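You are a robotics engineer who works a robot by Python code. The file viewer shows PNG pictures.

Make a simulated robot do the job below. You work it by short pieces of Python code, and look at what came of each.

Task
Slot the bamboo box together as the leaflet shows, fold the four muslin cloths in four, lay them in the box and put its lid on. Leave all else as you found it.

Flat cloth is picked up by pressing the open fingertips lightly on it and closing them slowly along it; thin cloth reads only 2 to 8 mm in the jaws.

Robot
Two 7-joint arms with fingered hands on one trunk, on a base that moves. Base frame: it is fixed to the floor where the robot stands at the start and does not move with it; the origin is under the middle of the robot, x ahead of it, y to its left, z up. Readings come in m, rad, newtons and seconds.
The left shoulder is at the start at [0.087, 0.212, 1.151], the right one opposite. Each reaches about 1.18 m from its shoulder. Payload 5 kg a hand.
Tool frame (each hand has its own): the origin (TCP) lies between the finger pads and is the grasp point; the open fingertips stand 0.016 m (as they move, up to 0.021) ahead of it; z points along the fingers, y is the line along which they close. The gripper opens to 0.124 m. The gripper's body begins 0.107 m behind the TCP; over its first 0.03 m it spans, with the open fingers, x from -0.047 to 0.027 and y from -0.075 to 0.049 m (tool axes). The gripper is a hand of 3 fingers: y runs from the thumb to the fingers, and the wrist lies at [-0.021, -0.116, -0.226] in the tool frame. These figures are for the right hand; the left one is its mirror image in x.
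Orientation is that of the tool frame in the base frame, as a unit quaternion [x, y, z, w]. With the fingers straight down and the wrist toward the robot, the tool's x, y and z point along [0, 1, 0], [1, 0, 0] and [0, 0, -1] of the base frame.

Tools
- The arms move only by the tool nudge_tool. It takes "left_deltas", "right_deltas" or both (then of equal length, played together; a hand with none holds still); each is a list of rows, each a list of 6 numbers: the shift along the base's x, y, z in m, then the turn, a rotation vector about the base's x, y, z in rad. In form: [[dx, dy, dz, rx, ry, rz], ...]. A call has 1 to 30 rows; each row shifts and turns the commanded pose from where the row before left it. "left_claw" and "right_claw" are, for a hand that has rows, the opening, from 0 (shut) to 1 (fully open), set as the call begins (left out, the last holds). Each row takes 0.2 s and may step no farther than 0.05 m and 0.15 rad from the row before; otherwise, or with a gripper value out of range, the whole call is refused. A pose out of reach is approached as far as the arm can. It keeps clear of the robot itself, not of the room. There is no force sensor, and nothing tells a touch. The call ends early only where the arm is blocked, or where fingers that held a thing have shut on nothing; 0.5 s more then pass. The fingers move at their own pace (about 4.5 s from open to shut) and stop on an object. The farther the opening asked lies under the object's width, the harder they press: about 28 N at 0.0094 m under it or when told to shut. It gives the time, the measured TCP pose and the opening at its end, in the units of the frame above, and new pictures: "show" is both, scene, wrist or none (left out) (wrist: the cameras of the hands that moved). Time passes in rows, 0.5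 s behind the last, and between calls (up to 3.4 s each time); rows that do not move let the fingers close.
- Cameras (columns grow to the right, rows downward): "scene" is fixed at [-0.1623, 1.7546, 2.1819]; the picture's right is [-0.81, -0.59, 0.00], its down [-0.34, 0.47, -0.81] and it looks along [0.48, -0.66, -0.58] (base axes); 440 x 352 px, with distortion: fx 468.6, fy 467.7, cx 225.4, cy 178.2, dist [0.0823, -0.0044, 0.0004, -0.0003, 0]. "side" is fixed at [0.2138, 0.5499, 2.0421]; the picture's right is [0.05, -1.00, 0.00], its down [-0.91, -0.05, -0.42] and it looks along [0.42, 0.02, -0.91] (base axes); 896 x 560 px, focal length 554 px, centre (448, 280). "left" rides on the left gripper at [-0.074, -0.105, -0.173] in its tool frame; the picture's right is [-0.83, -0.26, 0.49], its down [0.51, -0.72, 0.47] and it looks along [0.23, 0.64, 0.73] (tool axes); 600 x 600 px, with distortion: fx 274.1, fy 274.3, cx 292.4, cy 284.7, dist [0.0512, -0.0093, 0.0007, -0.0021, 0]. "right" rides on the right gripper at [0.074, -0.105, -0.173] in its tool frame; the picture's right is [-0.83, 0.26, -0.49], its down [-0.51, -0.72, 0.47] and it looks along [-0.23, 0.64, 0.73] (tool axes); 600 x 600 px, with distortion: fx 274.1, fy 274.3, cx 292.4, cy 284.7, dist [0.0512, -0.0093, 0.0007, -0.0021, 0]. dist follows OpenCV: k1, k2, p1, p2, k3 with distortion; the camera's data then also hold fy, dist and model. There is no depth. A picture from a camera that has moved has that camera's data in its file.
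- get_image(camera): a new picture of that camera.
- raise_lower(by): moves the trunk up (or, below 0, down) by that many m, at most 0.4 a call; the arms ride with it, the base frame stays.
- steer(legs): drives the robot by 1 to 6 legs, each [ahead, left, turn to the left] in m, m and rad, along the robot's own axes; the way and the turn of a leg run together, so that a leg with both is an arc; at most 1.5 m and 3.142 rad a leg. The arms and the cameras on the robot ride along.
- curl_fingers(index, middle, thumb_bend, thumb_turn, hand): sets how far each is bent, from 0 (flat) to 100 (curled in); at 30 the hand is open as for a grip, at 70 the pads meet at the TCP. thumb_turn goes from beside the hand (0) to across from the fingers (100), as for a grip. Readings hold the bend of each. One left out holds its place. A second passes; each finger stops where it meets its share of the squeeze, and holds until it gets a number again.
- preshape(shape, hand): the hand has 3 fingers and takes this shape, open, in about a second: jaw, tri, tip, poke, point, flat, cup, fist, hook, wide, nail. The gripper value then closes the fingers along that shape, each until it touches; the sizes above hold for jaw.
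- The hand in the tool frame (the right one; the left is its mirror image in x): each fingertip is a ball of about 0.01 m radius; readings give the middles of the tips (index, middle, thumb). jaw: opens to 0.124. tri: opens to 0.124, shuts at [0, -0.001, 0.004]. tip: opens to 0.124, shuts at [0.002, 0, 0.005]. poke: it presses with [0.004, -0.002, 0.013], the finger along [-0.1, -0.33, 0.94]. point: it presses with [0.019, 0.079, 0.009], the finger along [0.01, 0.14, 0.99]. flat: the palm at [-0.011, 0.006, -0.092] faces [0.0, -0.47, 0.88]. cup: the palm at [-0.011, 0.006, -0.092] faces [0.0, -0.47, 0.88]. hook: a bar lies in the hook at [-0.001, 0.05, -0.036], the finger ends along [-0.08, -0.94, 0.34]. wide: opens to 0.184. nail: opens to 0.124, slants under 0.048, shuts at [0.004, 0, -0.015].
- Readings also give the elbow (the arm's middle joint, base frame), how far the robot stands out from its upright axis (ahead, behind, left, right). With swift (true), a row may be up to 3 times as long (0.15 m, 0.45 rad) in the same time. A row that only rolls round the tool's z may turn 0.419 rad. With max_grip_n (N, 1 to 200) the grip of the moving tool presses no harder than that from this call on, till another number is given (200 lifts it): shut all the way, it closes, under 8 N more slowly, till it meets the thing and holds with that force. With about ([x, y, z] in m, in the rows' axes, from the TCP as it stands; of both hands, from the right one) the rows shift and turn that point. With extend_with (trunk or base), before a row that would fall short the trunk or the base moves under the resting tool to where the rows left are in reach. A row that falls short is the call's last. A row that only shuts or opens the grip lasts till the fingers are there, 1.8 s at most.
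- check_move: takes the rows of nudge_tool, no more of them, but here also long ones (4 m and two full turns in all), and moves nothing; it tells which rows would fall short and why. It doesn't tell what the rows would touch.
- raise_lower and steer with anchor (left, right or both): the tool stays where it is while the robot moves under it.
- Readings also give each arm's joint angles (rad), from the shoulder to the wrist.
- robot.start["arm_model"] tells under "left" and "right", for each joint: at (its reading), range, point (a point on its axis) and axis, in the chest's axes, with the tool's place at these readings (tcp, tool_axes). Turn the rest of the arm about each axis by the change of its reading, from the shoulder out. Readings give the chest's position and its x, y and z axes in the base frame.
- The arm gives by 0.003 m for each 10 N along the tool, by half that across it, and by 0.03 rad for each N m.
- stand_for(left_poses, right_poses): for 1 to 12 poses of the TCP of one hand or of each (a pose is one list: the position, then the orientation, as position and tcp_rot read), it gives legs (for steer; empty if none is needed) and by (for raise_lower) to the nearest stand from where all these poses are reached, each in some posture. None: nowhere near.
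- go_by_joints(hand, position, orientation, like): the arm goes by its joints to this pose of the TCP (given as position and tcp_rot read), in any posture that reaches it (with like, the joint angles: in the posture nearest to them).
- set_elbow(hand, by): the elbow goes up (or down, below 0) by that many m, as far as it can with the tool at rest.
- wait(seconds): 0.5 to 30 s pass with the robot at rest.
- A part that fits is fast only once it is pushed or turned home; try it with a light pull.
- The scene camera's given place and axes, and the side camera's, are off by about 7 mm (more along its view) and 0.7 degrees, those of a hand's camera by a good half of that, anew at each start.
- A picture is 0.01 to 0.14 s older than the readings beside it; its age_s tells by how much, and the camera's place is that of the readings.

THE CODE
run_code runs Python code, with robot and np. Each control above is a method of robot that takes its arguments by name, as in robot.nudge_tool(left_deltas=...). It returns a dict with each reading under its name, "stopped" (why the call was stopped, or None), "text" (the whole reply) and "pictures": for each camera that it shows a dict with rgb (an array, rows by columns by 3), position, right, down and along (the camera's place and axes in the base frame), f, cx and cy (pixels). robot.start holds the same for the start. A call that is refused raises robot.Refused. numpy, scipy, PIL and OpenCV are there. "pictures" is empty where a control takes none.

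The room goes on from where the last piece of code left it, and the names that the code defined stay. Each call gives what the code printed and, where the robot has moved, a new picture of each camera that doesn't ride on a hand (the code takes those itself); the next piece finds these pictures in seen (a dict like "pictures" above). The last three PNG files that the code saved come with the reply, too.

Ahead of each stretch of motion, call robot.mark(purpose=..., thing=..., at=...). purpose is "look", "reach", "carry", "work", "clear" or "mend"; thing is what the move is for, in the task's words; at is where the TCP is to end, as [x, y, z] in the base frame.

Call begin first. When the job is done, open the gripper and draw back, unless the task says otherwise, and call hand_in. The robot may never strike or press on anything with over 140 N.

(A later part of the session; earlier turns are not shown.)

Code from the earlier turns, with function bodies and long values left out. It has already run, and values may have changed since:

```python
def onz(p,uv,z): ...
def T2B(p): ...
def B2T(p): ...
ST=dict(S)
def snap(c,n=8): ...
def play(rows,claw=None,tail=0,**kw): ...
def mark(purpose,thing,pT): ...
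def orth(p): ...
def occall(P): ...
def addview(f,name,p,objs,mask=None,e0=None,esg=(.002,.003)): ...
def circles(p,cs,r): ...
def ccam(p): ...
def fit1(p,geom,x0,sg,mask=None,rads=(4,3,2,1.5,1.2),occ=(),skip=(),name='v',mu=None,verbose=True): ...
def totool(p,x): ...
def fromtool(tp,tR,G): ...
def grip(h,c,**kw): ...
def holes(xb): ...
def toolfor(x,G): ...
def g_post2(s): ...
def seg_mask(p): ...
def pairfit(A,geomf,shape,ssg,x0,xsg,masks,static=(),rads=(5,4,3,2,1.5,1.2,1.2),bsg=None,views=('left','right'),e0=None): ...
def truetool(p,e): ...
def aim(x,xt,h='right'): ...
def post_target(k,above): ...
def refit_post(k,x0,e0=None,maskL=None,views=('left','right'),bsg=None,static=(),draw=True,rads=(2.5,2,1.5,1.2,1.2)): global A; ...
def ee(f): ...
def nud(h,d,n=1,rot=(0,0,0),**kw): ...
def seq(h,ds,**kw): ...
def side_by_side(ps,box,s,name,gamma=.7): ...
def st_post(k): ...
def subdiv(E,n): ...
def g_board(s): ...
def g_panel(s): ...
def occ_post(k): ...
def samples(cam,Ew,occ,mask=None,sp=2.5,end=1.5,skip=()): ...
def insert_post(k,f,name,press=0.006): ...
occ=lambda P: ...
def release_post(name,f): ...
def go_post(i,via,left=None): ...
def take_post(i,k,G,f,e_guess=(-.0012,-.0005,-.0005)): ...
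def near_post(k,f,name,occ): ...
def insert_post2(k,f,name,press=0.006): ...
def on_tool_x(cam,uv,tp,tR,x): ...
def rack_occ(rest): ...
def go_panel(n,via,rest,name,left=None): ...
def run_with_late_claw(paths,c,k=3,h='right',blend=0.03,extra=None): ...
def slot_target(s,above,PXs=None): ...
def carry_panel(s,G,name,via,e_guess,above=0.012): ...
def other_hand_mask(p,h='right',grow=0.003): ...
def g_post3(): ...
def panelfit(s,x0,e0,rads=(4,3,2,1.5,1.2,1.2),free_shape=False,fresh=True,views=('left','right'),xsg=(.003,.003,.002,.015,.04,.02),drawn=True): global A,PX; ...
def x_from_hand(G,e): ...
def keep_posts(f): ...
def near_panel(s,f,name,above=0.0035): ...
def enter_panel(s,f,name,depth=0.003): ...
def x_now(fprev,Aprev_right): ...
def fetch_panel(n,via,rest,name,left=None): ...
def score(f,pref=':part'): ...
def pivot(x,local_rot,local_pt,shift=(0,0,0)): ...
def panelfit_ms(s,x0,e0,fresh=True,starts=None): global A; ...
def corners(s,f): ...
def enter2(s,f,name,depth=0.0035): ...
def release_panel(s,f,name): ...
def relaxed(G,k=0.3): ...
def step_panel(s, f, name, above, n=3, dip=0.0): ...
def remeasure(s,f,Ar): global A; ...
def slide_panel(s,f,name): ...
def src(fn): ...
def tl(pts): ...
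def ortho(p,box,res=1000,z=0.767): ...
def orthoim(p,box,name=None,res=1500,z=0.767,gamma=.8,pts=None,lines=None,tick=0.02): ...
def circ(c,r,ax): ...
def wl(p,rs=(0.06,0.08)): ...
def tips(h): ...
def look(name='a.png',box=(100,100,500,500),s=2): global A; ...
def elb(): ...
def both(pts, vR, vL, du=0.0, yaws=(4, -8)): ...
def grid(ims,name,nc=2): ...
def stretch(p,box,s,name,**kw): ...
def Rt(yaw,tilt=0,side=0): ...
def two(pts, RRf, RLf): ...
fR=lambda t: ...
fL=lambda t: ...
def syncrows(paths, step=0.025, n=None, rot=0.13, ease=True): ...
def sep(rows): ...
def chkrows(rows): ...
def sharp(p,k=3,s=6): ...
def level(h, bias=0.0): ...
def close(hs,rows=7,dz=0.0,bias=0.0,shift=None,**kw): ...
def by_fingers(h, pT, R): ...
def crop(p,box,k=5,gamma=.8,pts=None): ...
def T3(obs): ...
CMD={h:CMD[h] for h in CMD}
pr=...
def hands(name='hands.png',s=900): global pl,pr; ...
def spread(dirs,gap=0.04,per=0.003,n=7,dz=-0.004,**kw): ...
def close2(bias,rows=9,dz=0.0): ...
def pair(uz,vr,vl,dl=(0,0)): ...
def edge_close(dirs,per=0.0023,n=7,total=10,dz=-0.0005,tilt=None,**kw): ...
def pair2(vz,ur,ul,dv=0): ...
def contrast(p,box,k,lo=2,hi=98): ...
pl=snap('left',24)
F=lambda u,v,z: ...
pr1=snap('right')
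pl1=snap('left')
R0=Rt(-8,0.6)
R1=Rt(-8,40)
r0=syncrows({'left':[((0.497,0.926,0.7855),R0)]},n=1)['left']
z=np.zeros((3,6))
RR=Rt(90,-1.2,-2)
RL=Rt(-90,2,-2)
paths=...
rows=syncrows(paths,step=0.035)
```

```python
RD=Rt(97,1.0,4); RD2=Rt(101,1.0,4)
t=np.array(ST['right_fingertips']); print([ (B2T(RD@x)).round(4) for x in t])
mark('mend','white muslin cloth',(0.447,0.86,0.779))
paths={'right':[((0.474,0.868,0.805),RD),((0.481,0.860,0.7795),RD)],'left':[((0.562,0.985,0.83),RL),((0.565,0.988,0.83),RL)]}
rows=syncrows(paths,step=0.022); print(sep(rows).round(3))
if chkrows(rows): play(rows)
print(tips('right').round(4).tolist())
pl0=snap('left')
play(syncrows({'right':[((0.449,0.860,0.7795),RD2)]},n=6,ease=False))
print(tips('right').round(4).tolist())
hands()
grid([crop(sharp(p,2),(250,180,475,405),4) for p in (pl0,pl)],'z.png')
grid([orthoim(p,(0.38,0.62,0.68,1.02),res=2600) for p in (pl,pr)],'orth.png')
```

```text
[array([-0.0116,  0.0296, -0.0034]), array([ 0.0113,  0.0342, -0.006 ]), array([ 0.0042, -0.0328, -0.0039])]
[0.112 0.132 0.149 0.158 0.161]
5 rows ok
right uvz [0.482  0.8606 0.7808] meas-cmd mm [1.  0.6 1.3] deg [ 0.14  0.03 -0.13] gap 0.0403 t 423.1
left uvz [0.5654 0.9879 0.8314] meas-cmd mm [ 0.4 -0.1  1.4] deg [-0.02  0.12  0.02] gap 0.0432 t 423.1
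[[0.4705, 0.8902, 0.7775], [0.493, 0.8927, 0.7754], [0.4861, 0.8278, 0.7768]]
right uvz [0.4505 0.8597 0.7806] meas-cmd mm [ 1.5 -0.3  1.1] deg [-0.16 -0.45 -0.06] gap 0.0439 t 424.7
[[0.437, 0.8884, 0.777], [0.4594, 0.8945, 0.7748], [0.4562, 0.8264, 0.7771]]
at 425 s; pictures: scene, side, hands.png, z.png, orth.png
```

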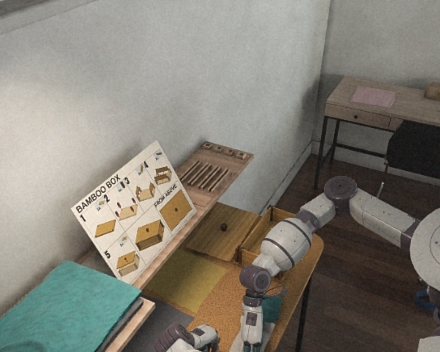

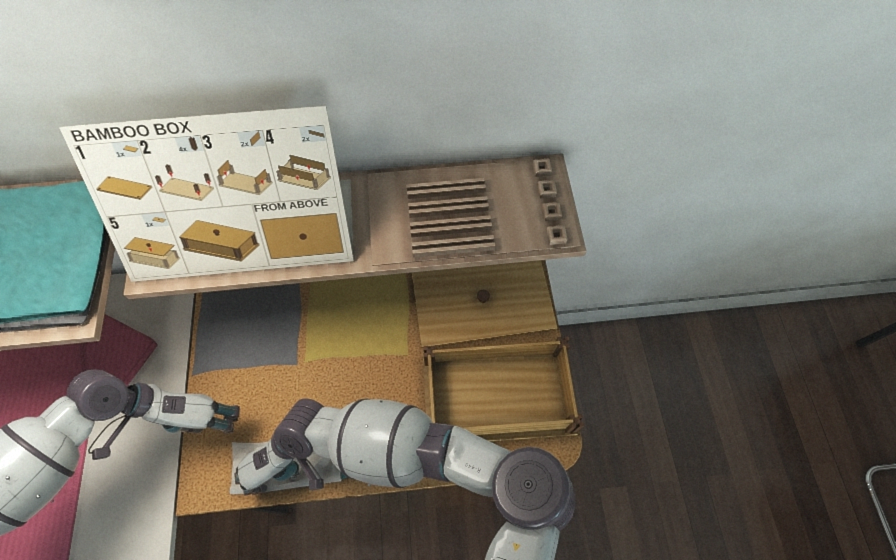

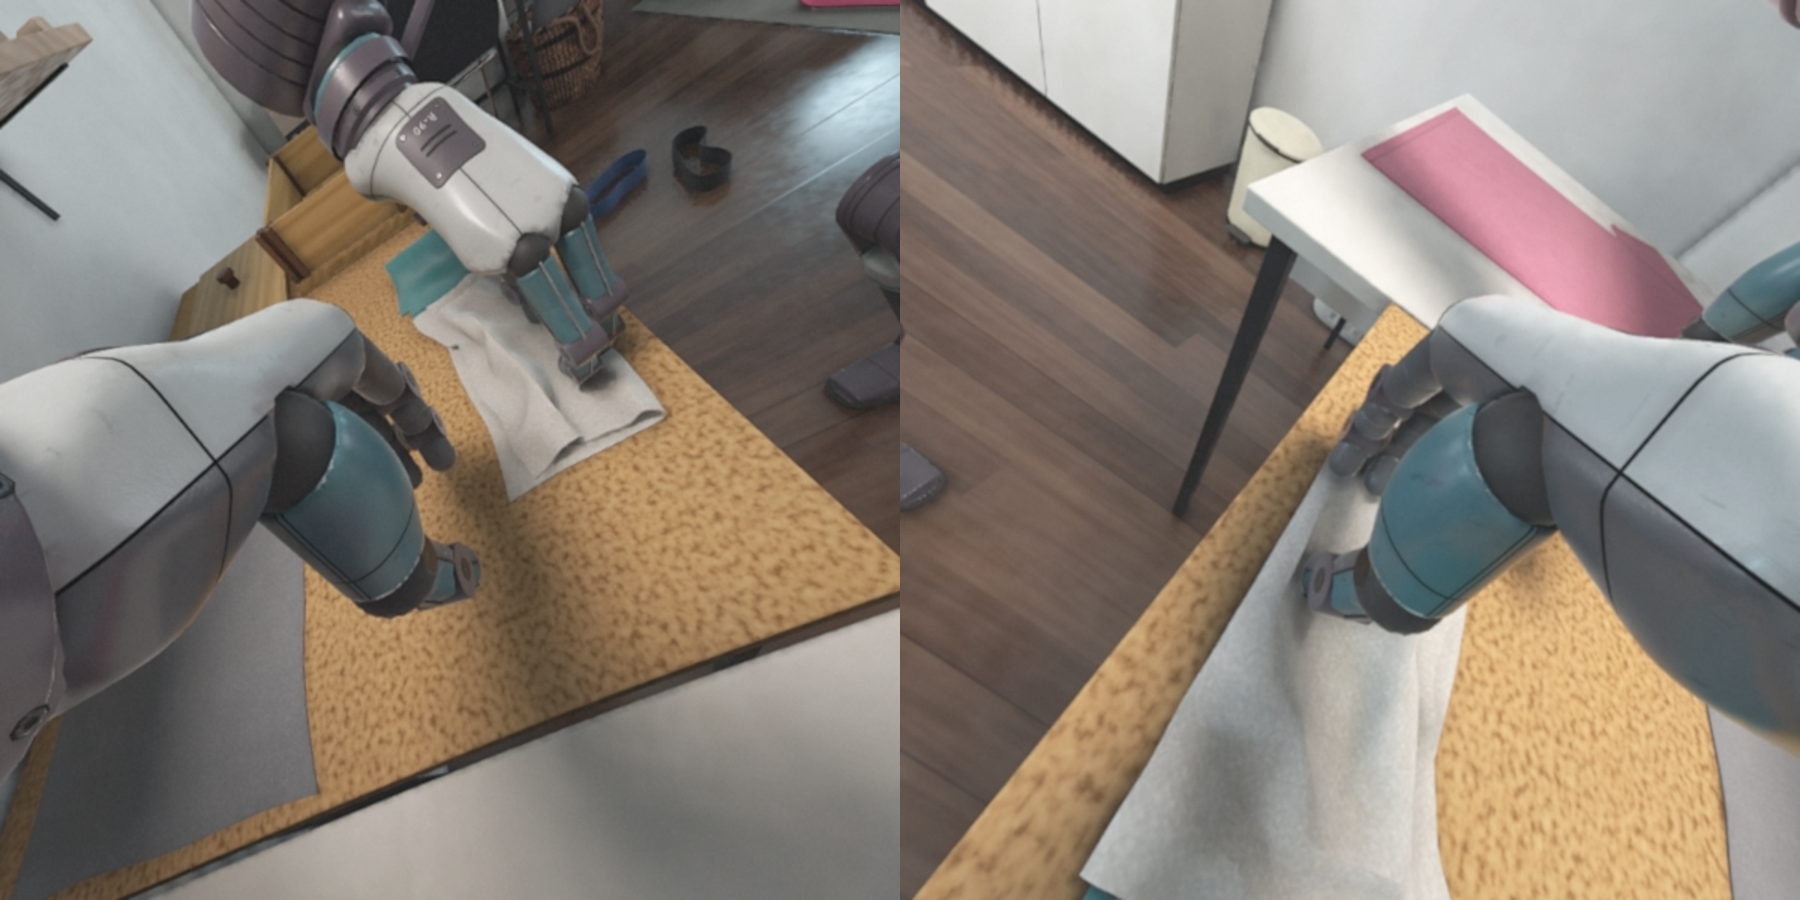

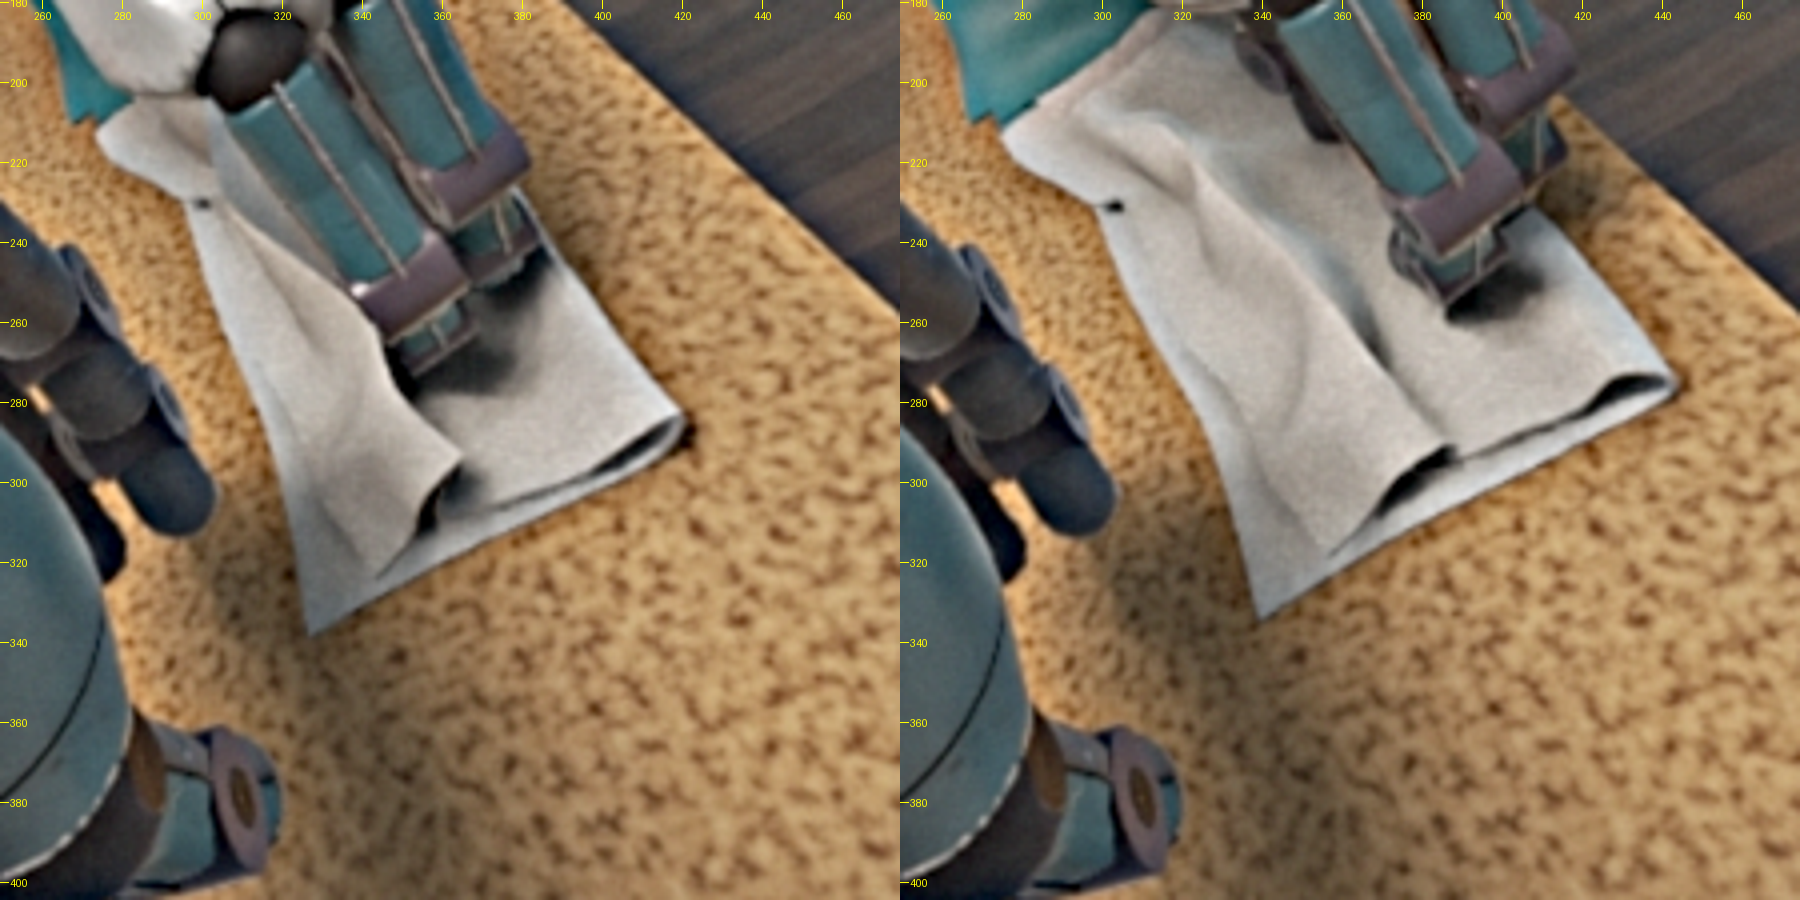

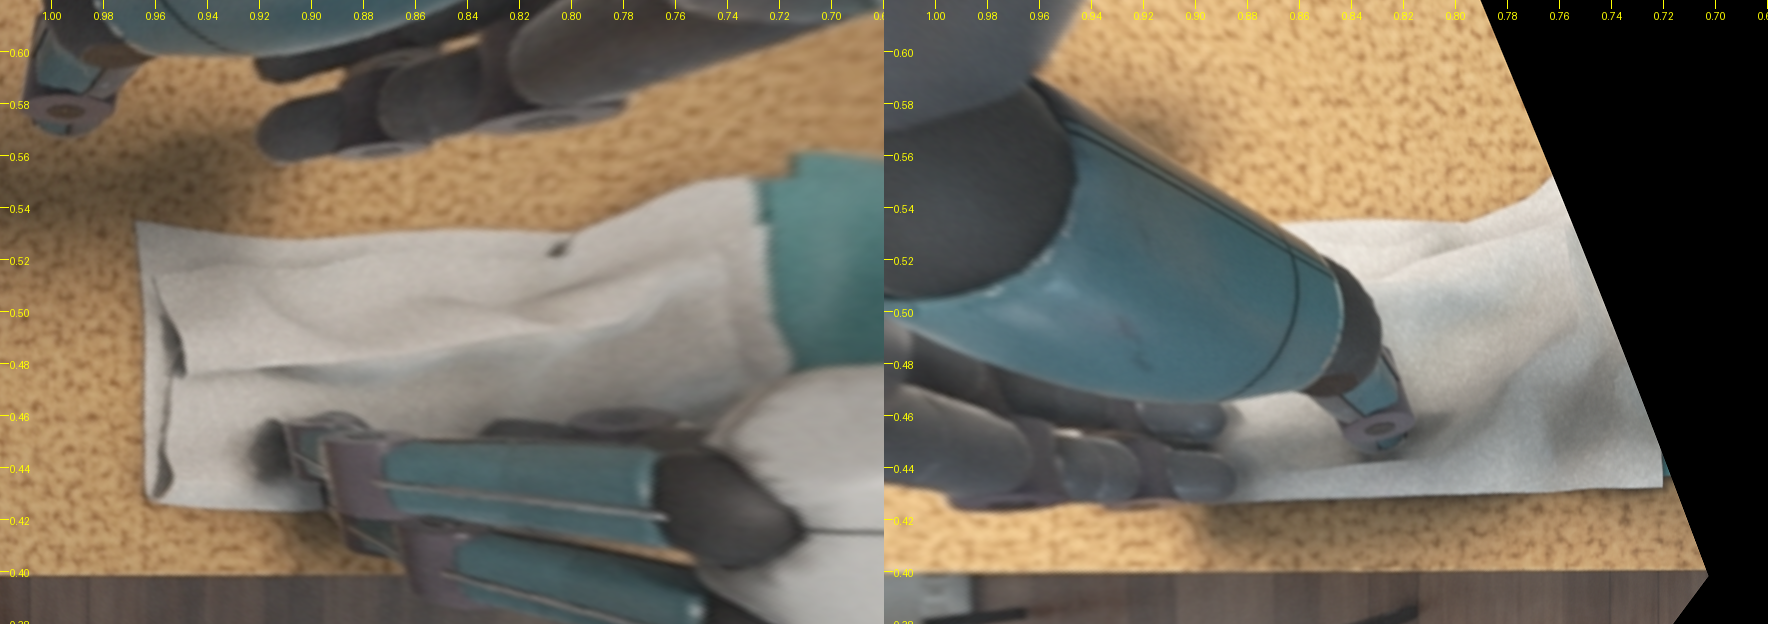

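```python
RR=Rt(90,-0.6,-2.5); RL=Rt(-90,2.2,-2.5)
paths={'right':[((0.447,0.862,0.803),Rt(99,0.5,2)),((0.437,0.925,0.812),RR),((0.437,0.943,0.797),RR),((0.437,0.943,0.778),RR)],
       'left':[((0.558,0.982,0.828),RL),((0.522,0.952,0.815),RL),((0.514,0.943,0.797),RL),((0.514,0.943,0.777),RL)]}
rows=syncrows(paths,step=0.025); print(sep(rows).round(3))
if chkrows(rows):
    mark('reach','white muslin cloth',(0.437,0.943,0.778))
    play(rows); elb()
    print(tips('right').round(4).tolist(),tips('left').round(4).tolist())
    hands()
```

```text
[0.175 0.166 0.144 0.114 0.09  0.077 0.077 0.077]
8 rows ok
right uvz [0.4377 0.9434 0.7804] meas-cmd mm [0.7 0.4 2.4] deg [ 0.07  0.13 -0.15] gap 0.0432 t 426.9
left uvz [0.5148 0.9425 0.7794] meas-cmd mm [ 0.8 -0.5  2.4] deg [-0.13 -0.01  0.04] gap 0.0434 t 426.9
elbows [0.2231 1.3516 1.104 ] [0.3694 0.4417 1.2049]
[[0.4303, 0.974, 0.7753], [0.4536, 0.9757, 0.7755], [0.4375, 0.9103, 0.7775]] [[0.5054, 0.9099, 0.7758], [0.5292, 0.9104, 0.7761], [0.5153, 0.9745, 0.7741]]
at 427 s; pictures: scene, side, hands.png
```

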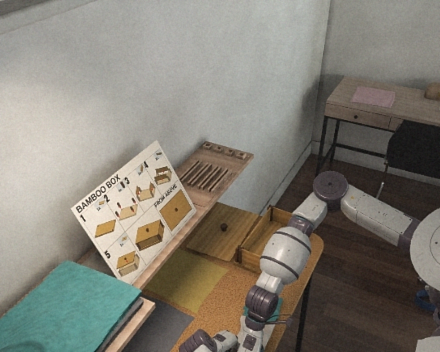

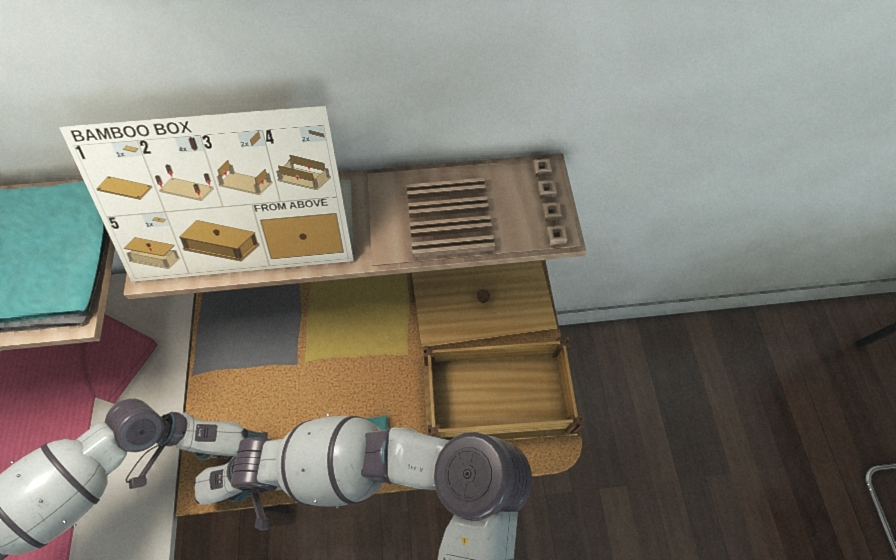

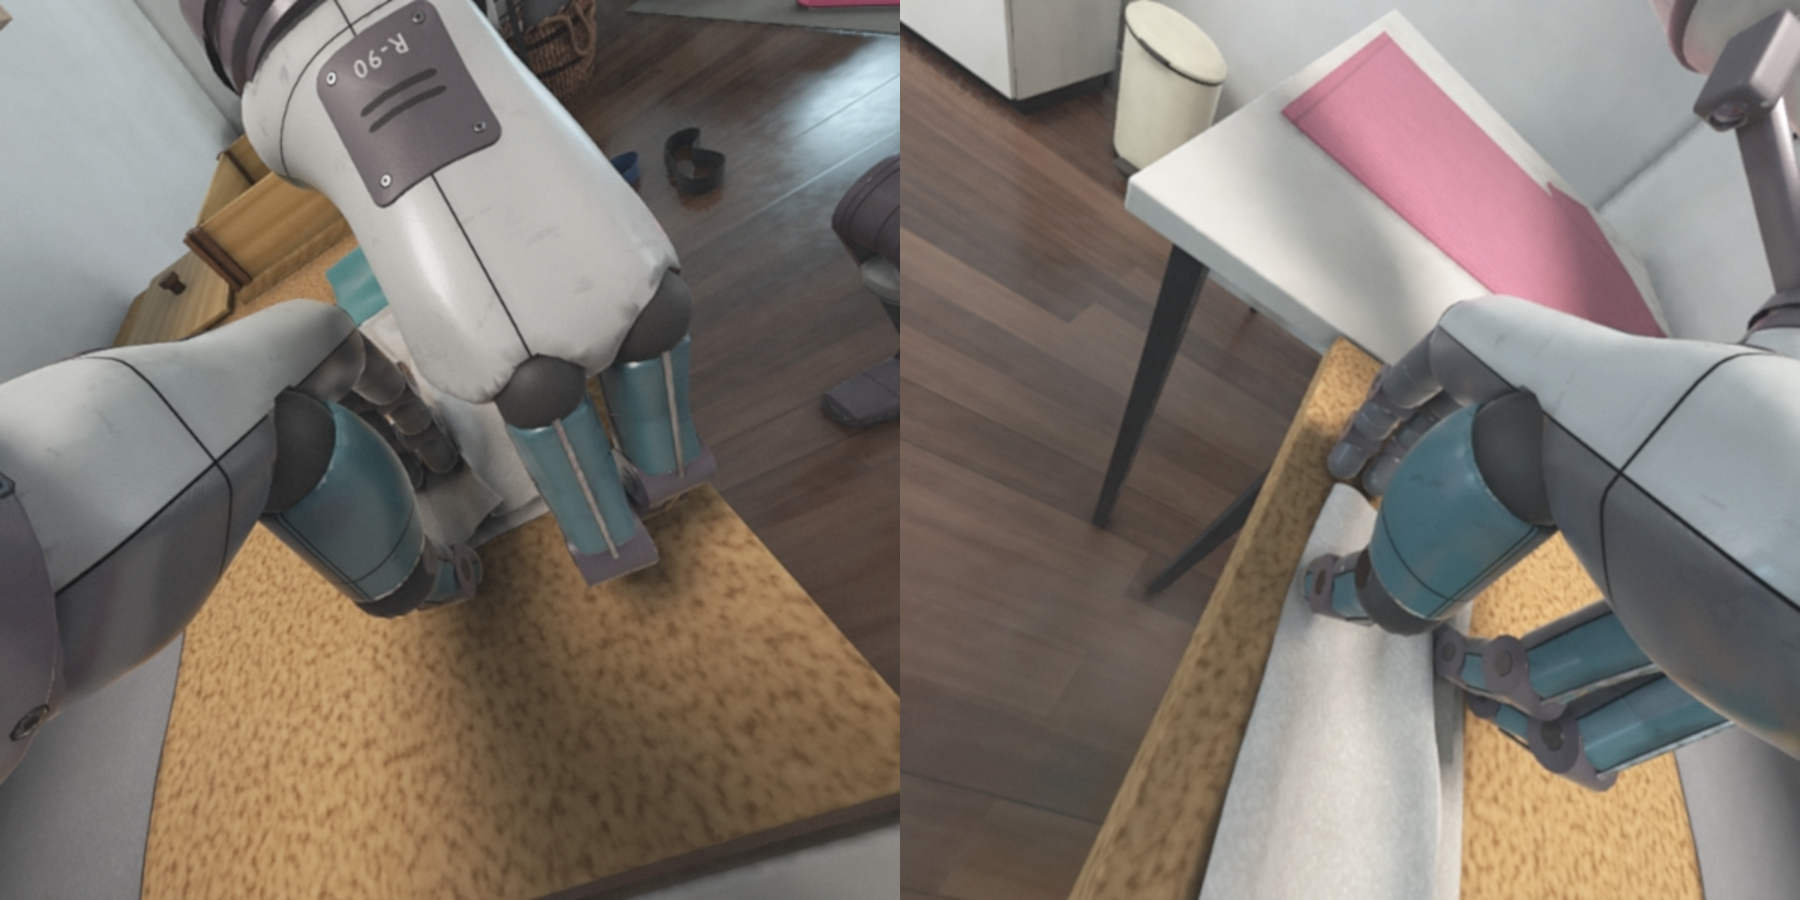

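```python
mark('work','white muslin cloth',(0.44,0.93,0.85))
edge_close({'right':(0,-1),'left':(0,-1)},per=0.0024,n=8,total=11,dz=-0.0002,tilt={'right':0.5})
ok=all(abs(ST[h+'_bend'][0]-ST[h+'_bend'][1])<=5 for h in ('left','right'))
if ok:
    RR=CMD['right'][1]; RL=CMD['left'][1]
    play(syncrows(pair2([(0.924,0.812),(0.925,0.85)],[0.438,0.440],[0.515,0.518]),step=0.022))
hands()
```

```text
right uvz [0.4372 0.9238 0.7796] meas-cmd mm [ 0.2 -0.   1.8] deg [ 0.02 -0.02 -0.16] gap 0.0 t 429.6
left uvz [0.5147 0.9231 0.7802] meas-cmd mm [ 0.7 -0.7  3.4] deg [-0.12  0.1   0.03] gap 0.0 t 429.6
right [[0.4272, 0.9279, 0.7745], [0.4543, 0.9275, 0.7758], [0.4374, 0.917, 0.7767]] [70.0, 71.0, 70.0, 100.0]
left [[0.5073, 0.9151, 0.7751], [0.5292, 0.9204, 0.7761], [0.5159, 0.9344, 0.7758]] [69.0, 72.0, 70.0, 100.0]
right uvz [0.4406 0.9251 0.8512] meas-cmd mm [0.6 0.1 1.2] deg [-0.09  0.1  -0.17] gap 0.0 t 431.2
left uvz [0.5185 0.9249 0.8517] meas-cmd mm [ 0.5 -0.1  1.7] deg [-0.13 -0.01  0.04] gap 0.0 t 431.2
at 431 s; pictures: scene, side, hands.png
```

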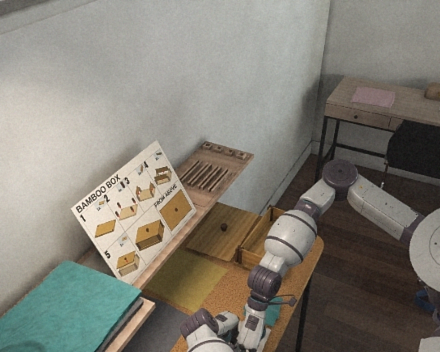

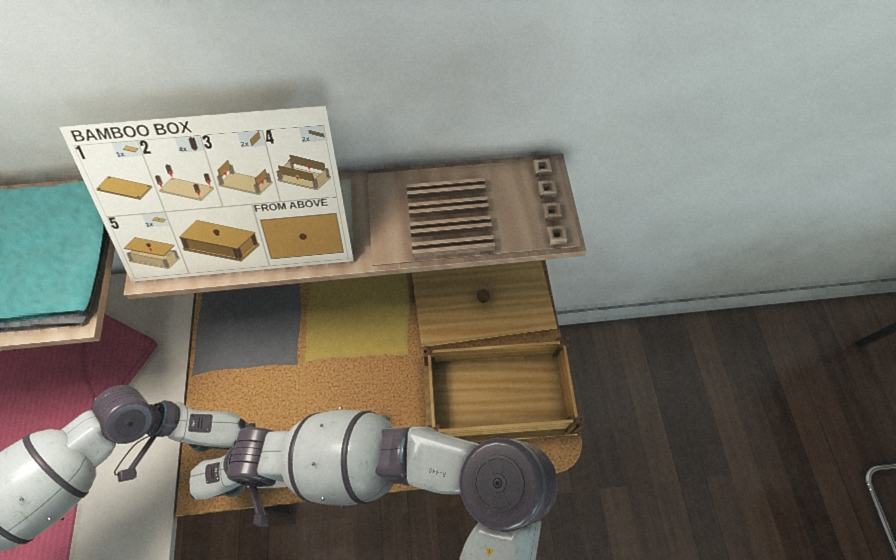

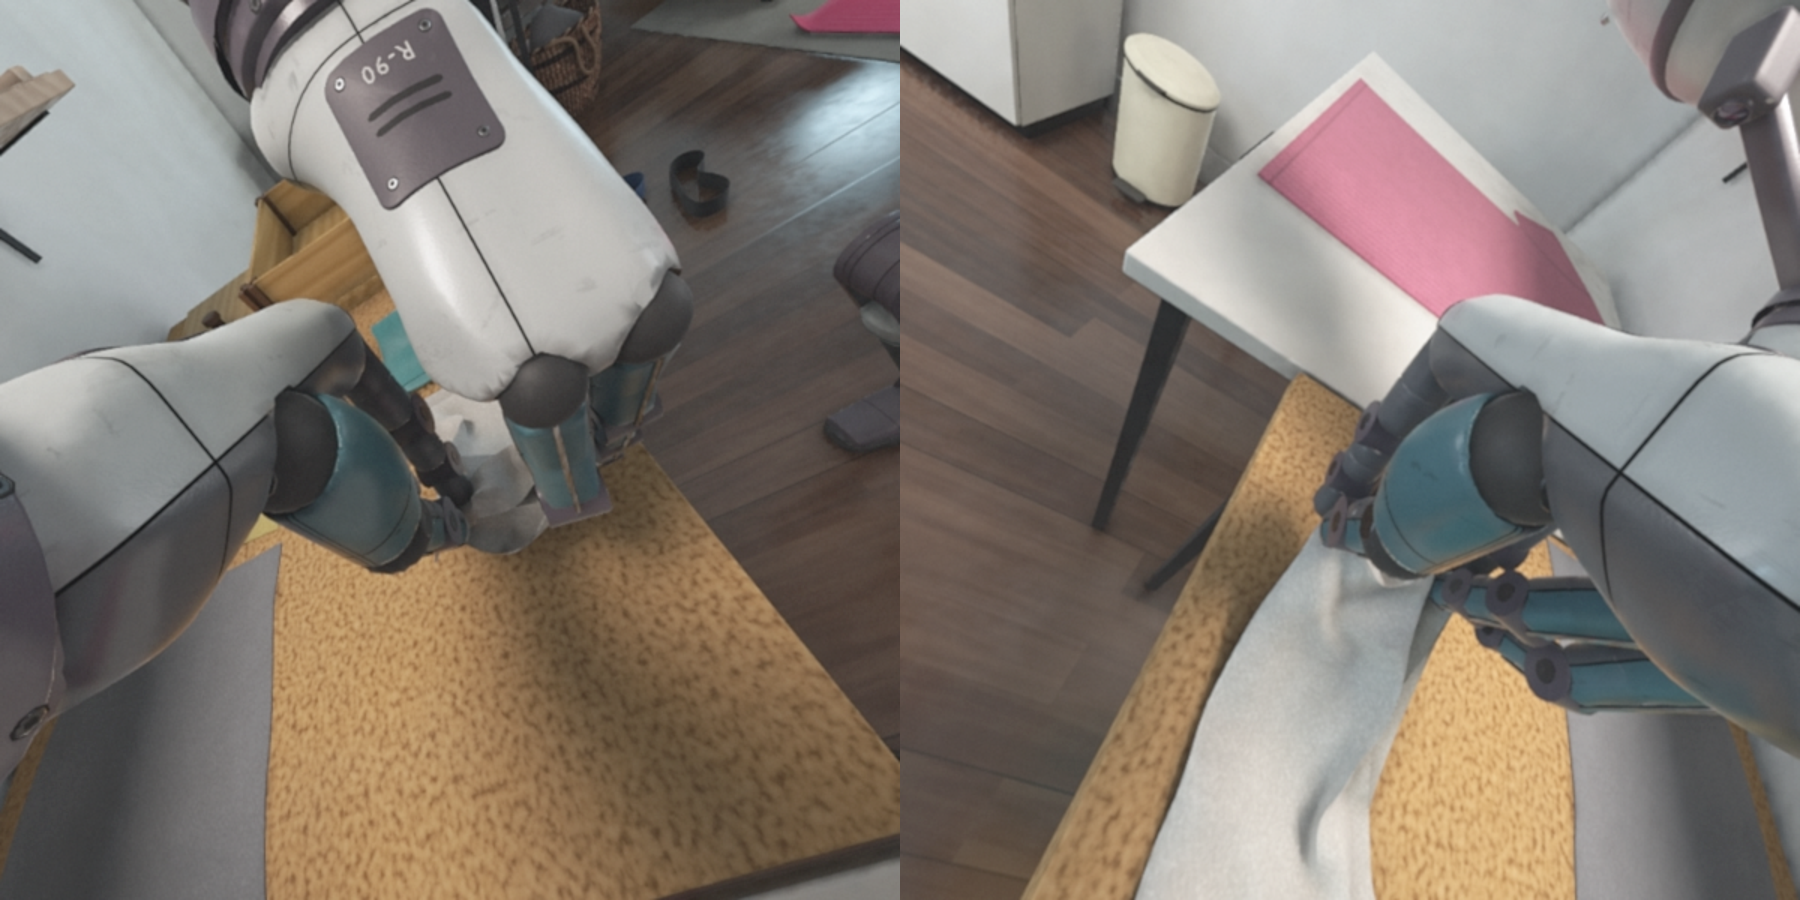

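```python
grid([orthoim(p,(0.38,0.62,0.68,1.02),res=2600) for p in (pl,pr)],'orth.png')
```

```text
at 431 s; pictures: orth.png
```

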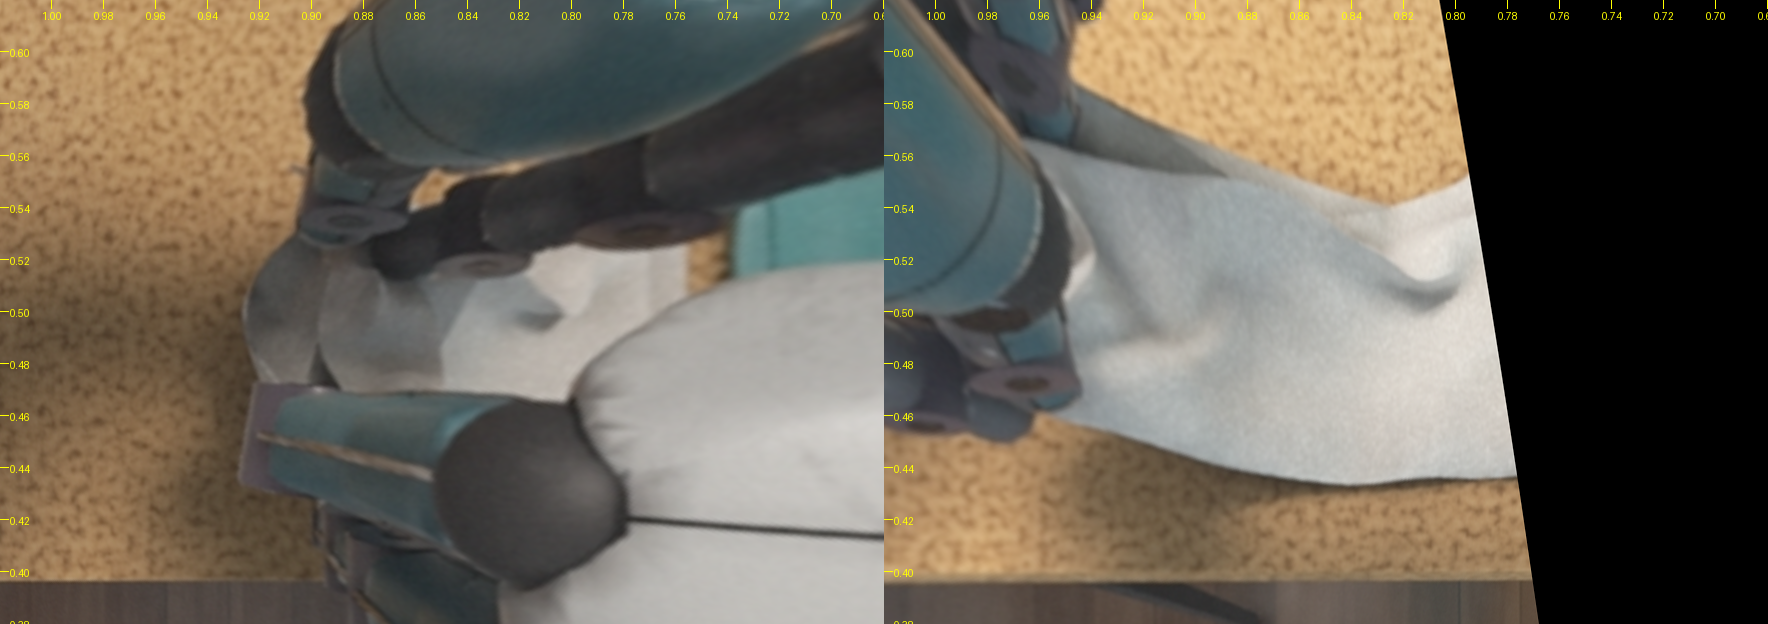

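```python
rows=syncrows(pair2([(0.886,0.862),(0.847,0.852),(0.816,0.826),(0.798,0.799)],[0.443,0.446,0.448,0.448],[0.521,0.524,0.526,0.526]),step=0.022); print(sep(rows).round(3))
if chkrows(rows):
    mark('work','white muslin cloth',(0.448,0.798,0.799))
    play(rows); elb(); hands()
    grid([orthoim(p,(0.38,0.62,0.68,1.02),res=2600) for p in (pl,pr)],'orth.png')
```

```text
[0.078 0.078 0.078 0.078 0.078 0.078 0.078 0.078 0.078]
9 rows ok
right uvz [0.4492 0.7976 0.7995] meas-cmd mm [ 1.2 -0.4  0.5] deg [-0.1  -0.01 -0.17] gap 0.0 t 433.6
left uvz [0.527  0.7973 0.8006] meas-cmd mm [ 1.  -0.7  1.6] deg [-0.13 -0.01  0.04] gap 0.0 t 433.6
elbows [0.3009 1.2694 1.1161] [0.3087 0.3035 1.1971]
at 434 s; pictures: scene, side, hands.png, orth.png
```

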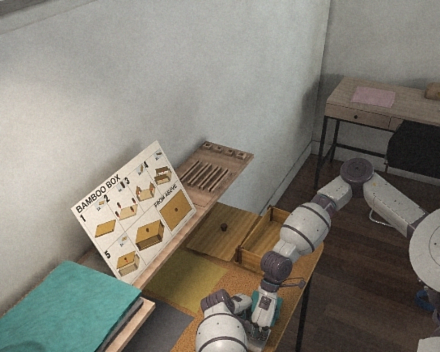

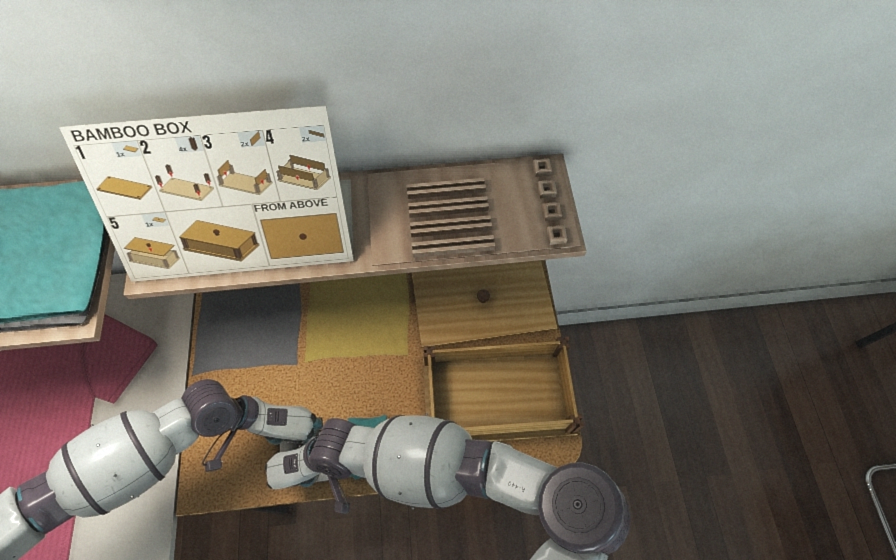

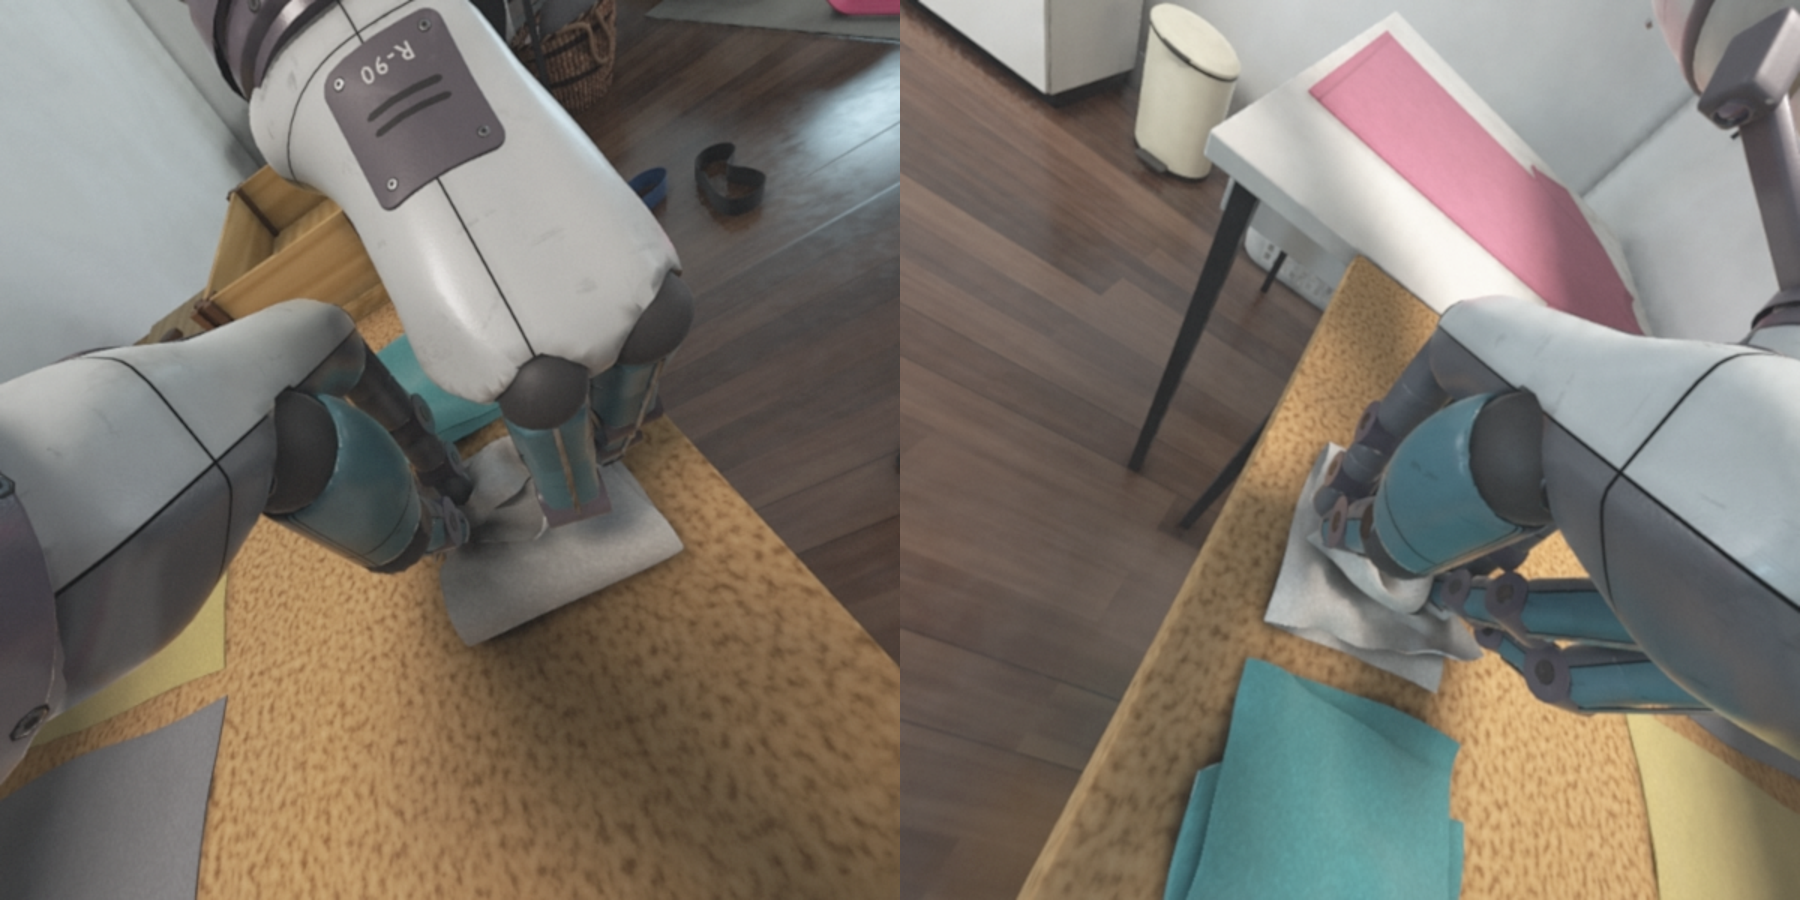

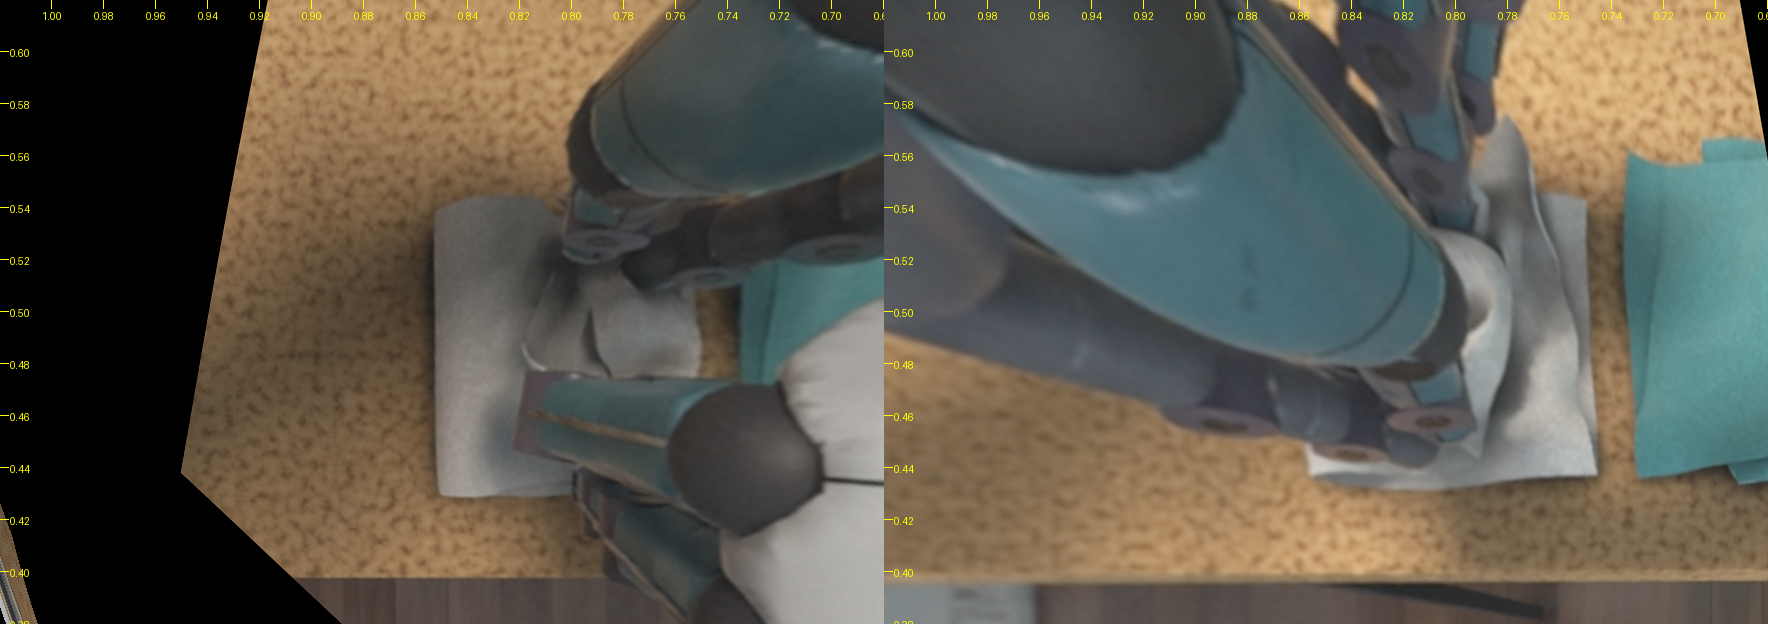

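```python
mark('clear','white muslin cloth',(0.448,0.77,0.80))
spread({'right':(0,-1),'left':(0,-1)},gap=0.024,per=0.005,n=6,dz=-0.001)
paths={'right':[((0.448,0.762,0.825),RR),((0.47,0.70,0.87),Rt(70)),((0.56,0.655,0.88),Rt(35))],
       'left':[((0.526,0.762,0.825),RL),((0.56,0.80,0.87),Rt(-72)),((0.62,0.855,0.88),Rt(-40))]}
rows=syncrows(paths,step=0.04); print(sep(rows).round(3))
if chkrows(rows):
    mark('reach','yellow muslin cloth',(0.56,0.655,0.88))
    play(rows,claw={'right':0.046/0.124,'left':0.046/0.124})
    elb(); hands()
    grid([orthoim(p,(0.40,0.85,0.50,0.95),res=1900) for p in (pl,pr)],'orth.png')
```

```text
right uvz [0.449  0.7681 0.7983] meas-cmd mm [1.  0.1 0.3] deg [-0.21 -0.   -0.17] gap 0.0232 t 436.2
left uvz [0.5278 0.7681 0.7989] meas-cmd mm [1.8 0.1 0.9] deg [-0.23  0.11  0.04] gap 0.0247 t 436.2
right [[0.4401, 0.7898, 0.7928], [0.4635, 0.7895, 0.7946], [0.4499, 0.7457, 0.7945]]
left [[0.5195, 0.7468, 0.7956], [0.5425, 0.7464, 0.7941], [0.5274, 0.7908, 0.7941]]
[0.078 0.08  0.097 0.127 0.147 0.165 0.181 0.196 0.205 0.209]
10 rows ok
right uvz [0.5615 0.6553 0.8809] meas-cmd mm [1.5 0.3 0.9] deg [-0.25  0.02  0.15] gap 0.0452 t 438.8
left uvz [0.6211 0.8552 0.881 ] meas-cmd mm [1.1 0.2 1. ] deg [-0.11 -0.04  0.13] gap 0.0445 t 438.8
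elbows [0.2833 1.2852 1.219 ] [0.2368 0.2302 1.25  ]
at 439 s; pictures: scene, side, hands.png, orth.png
```

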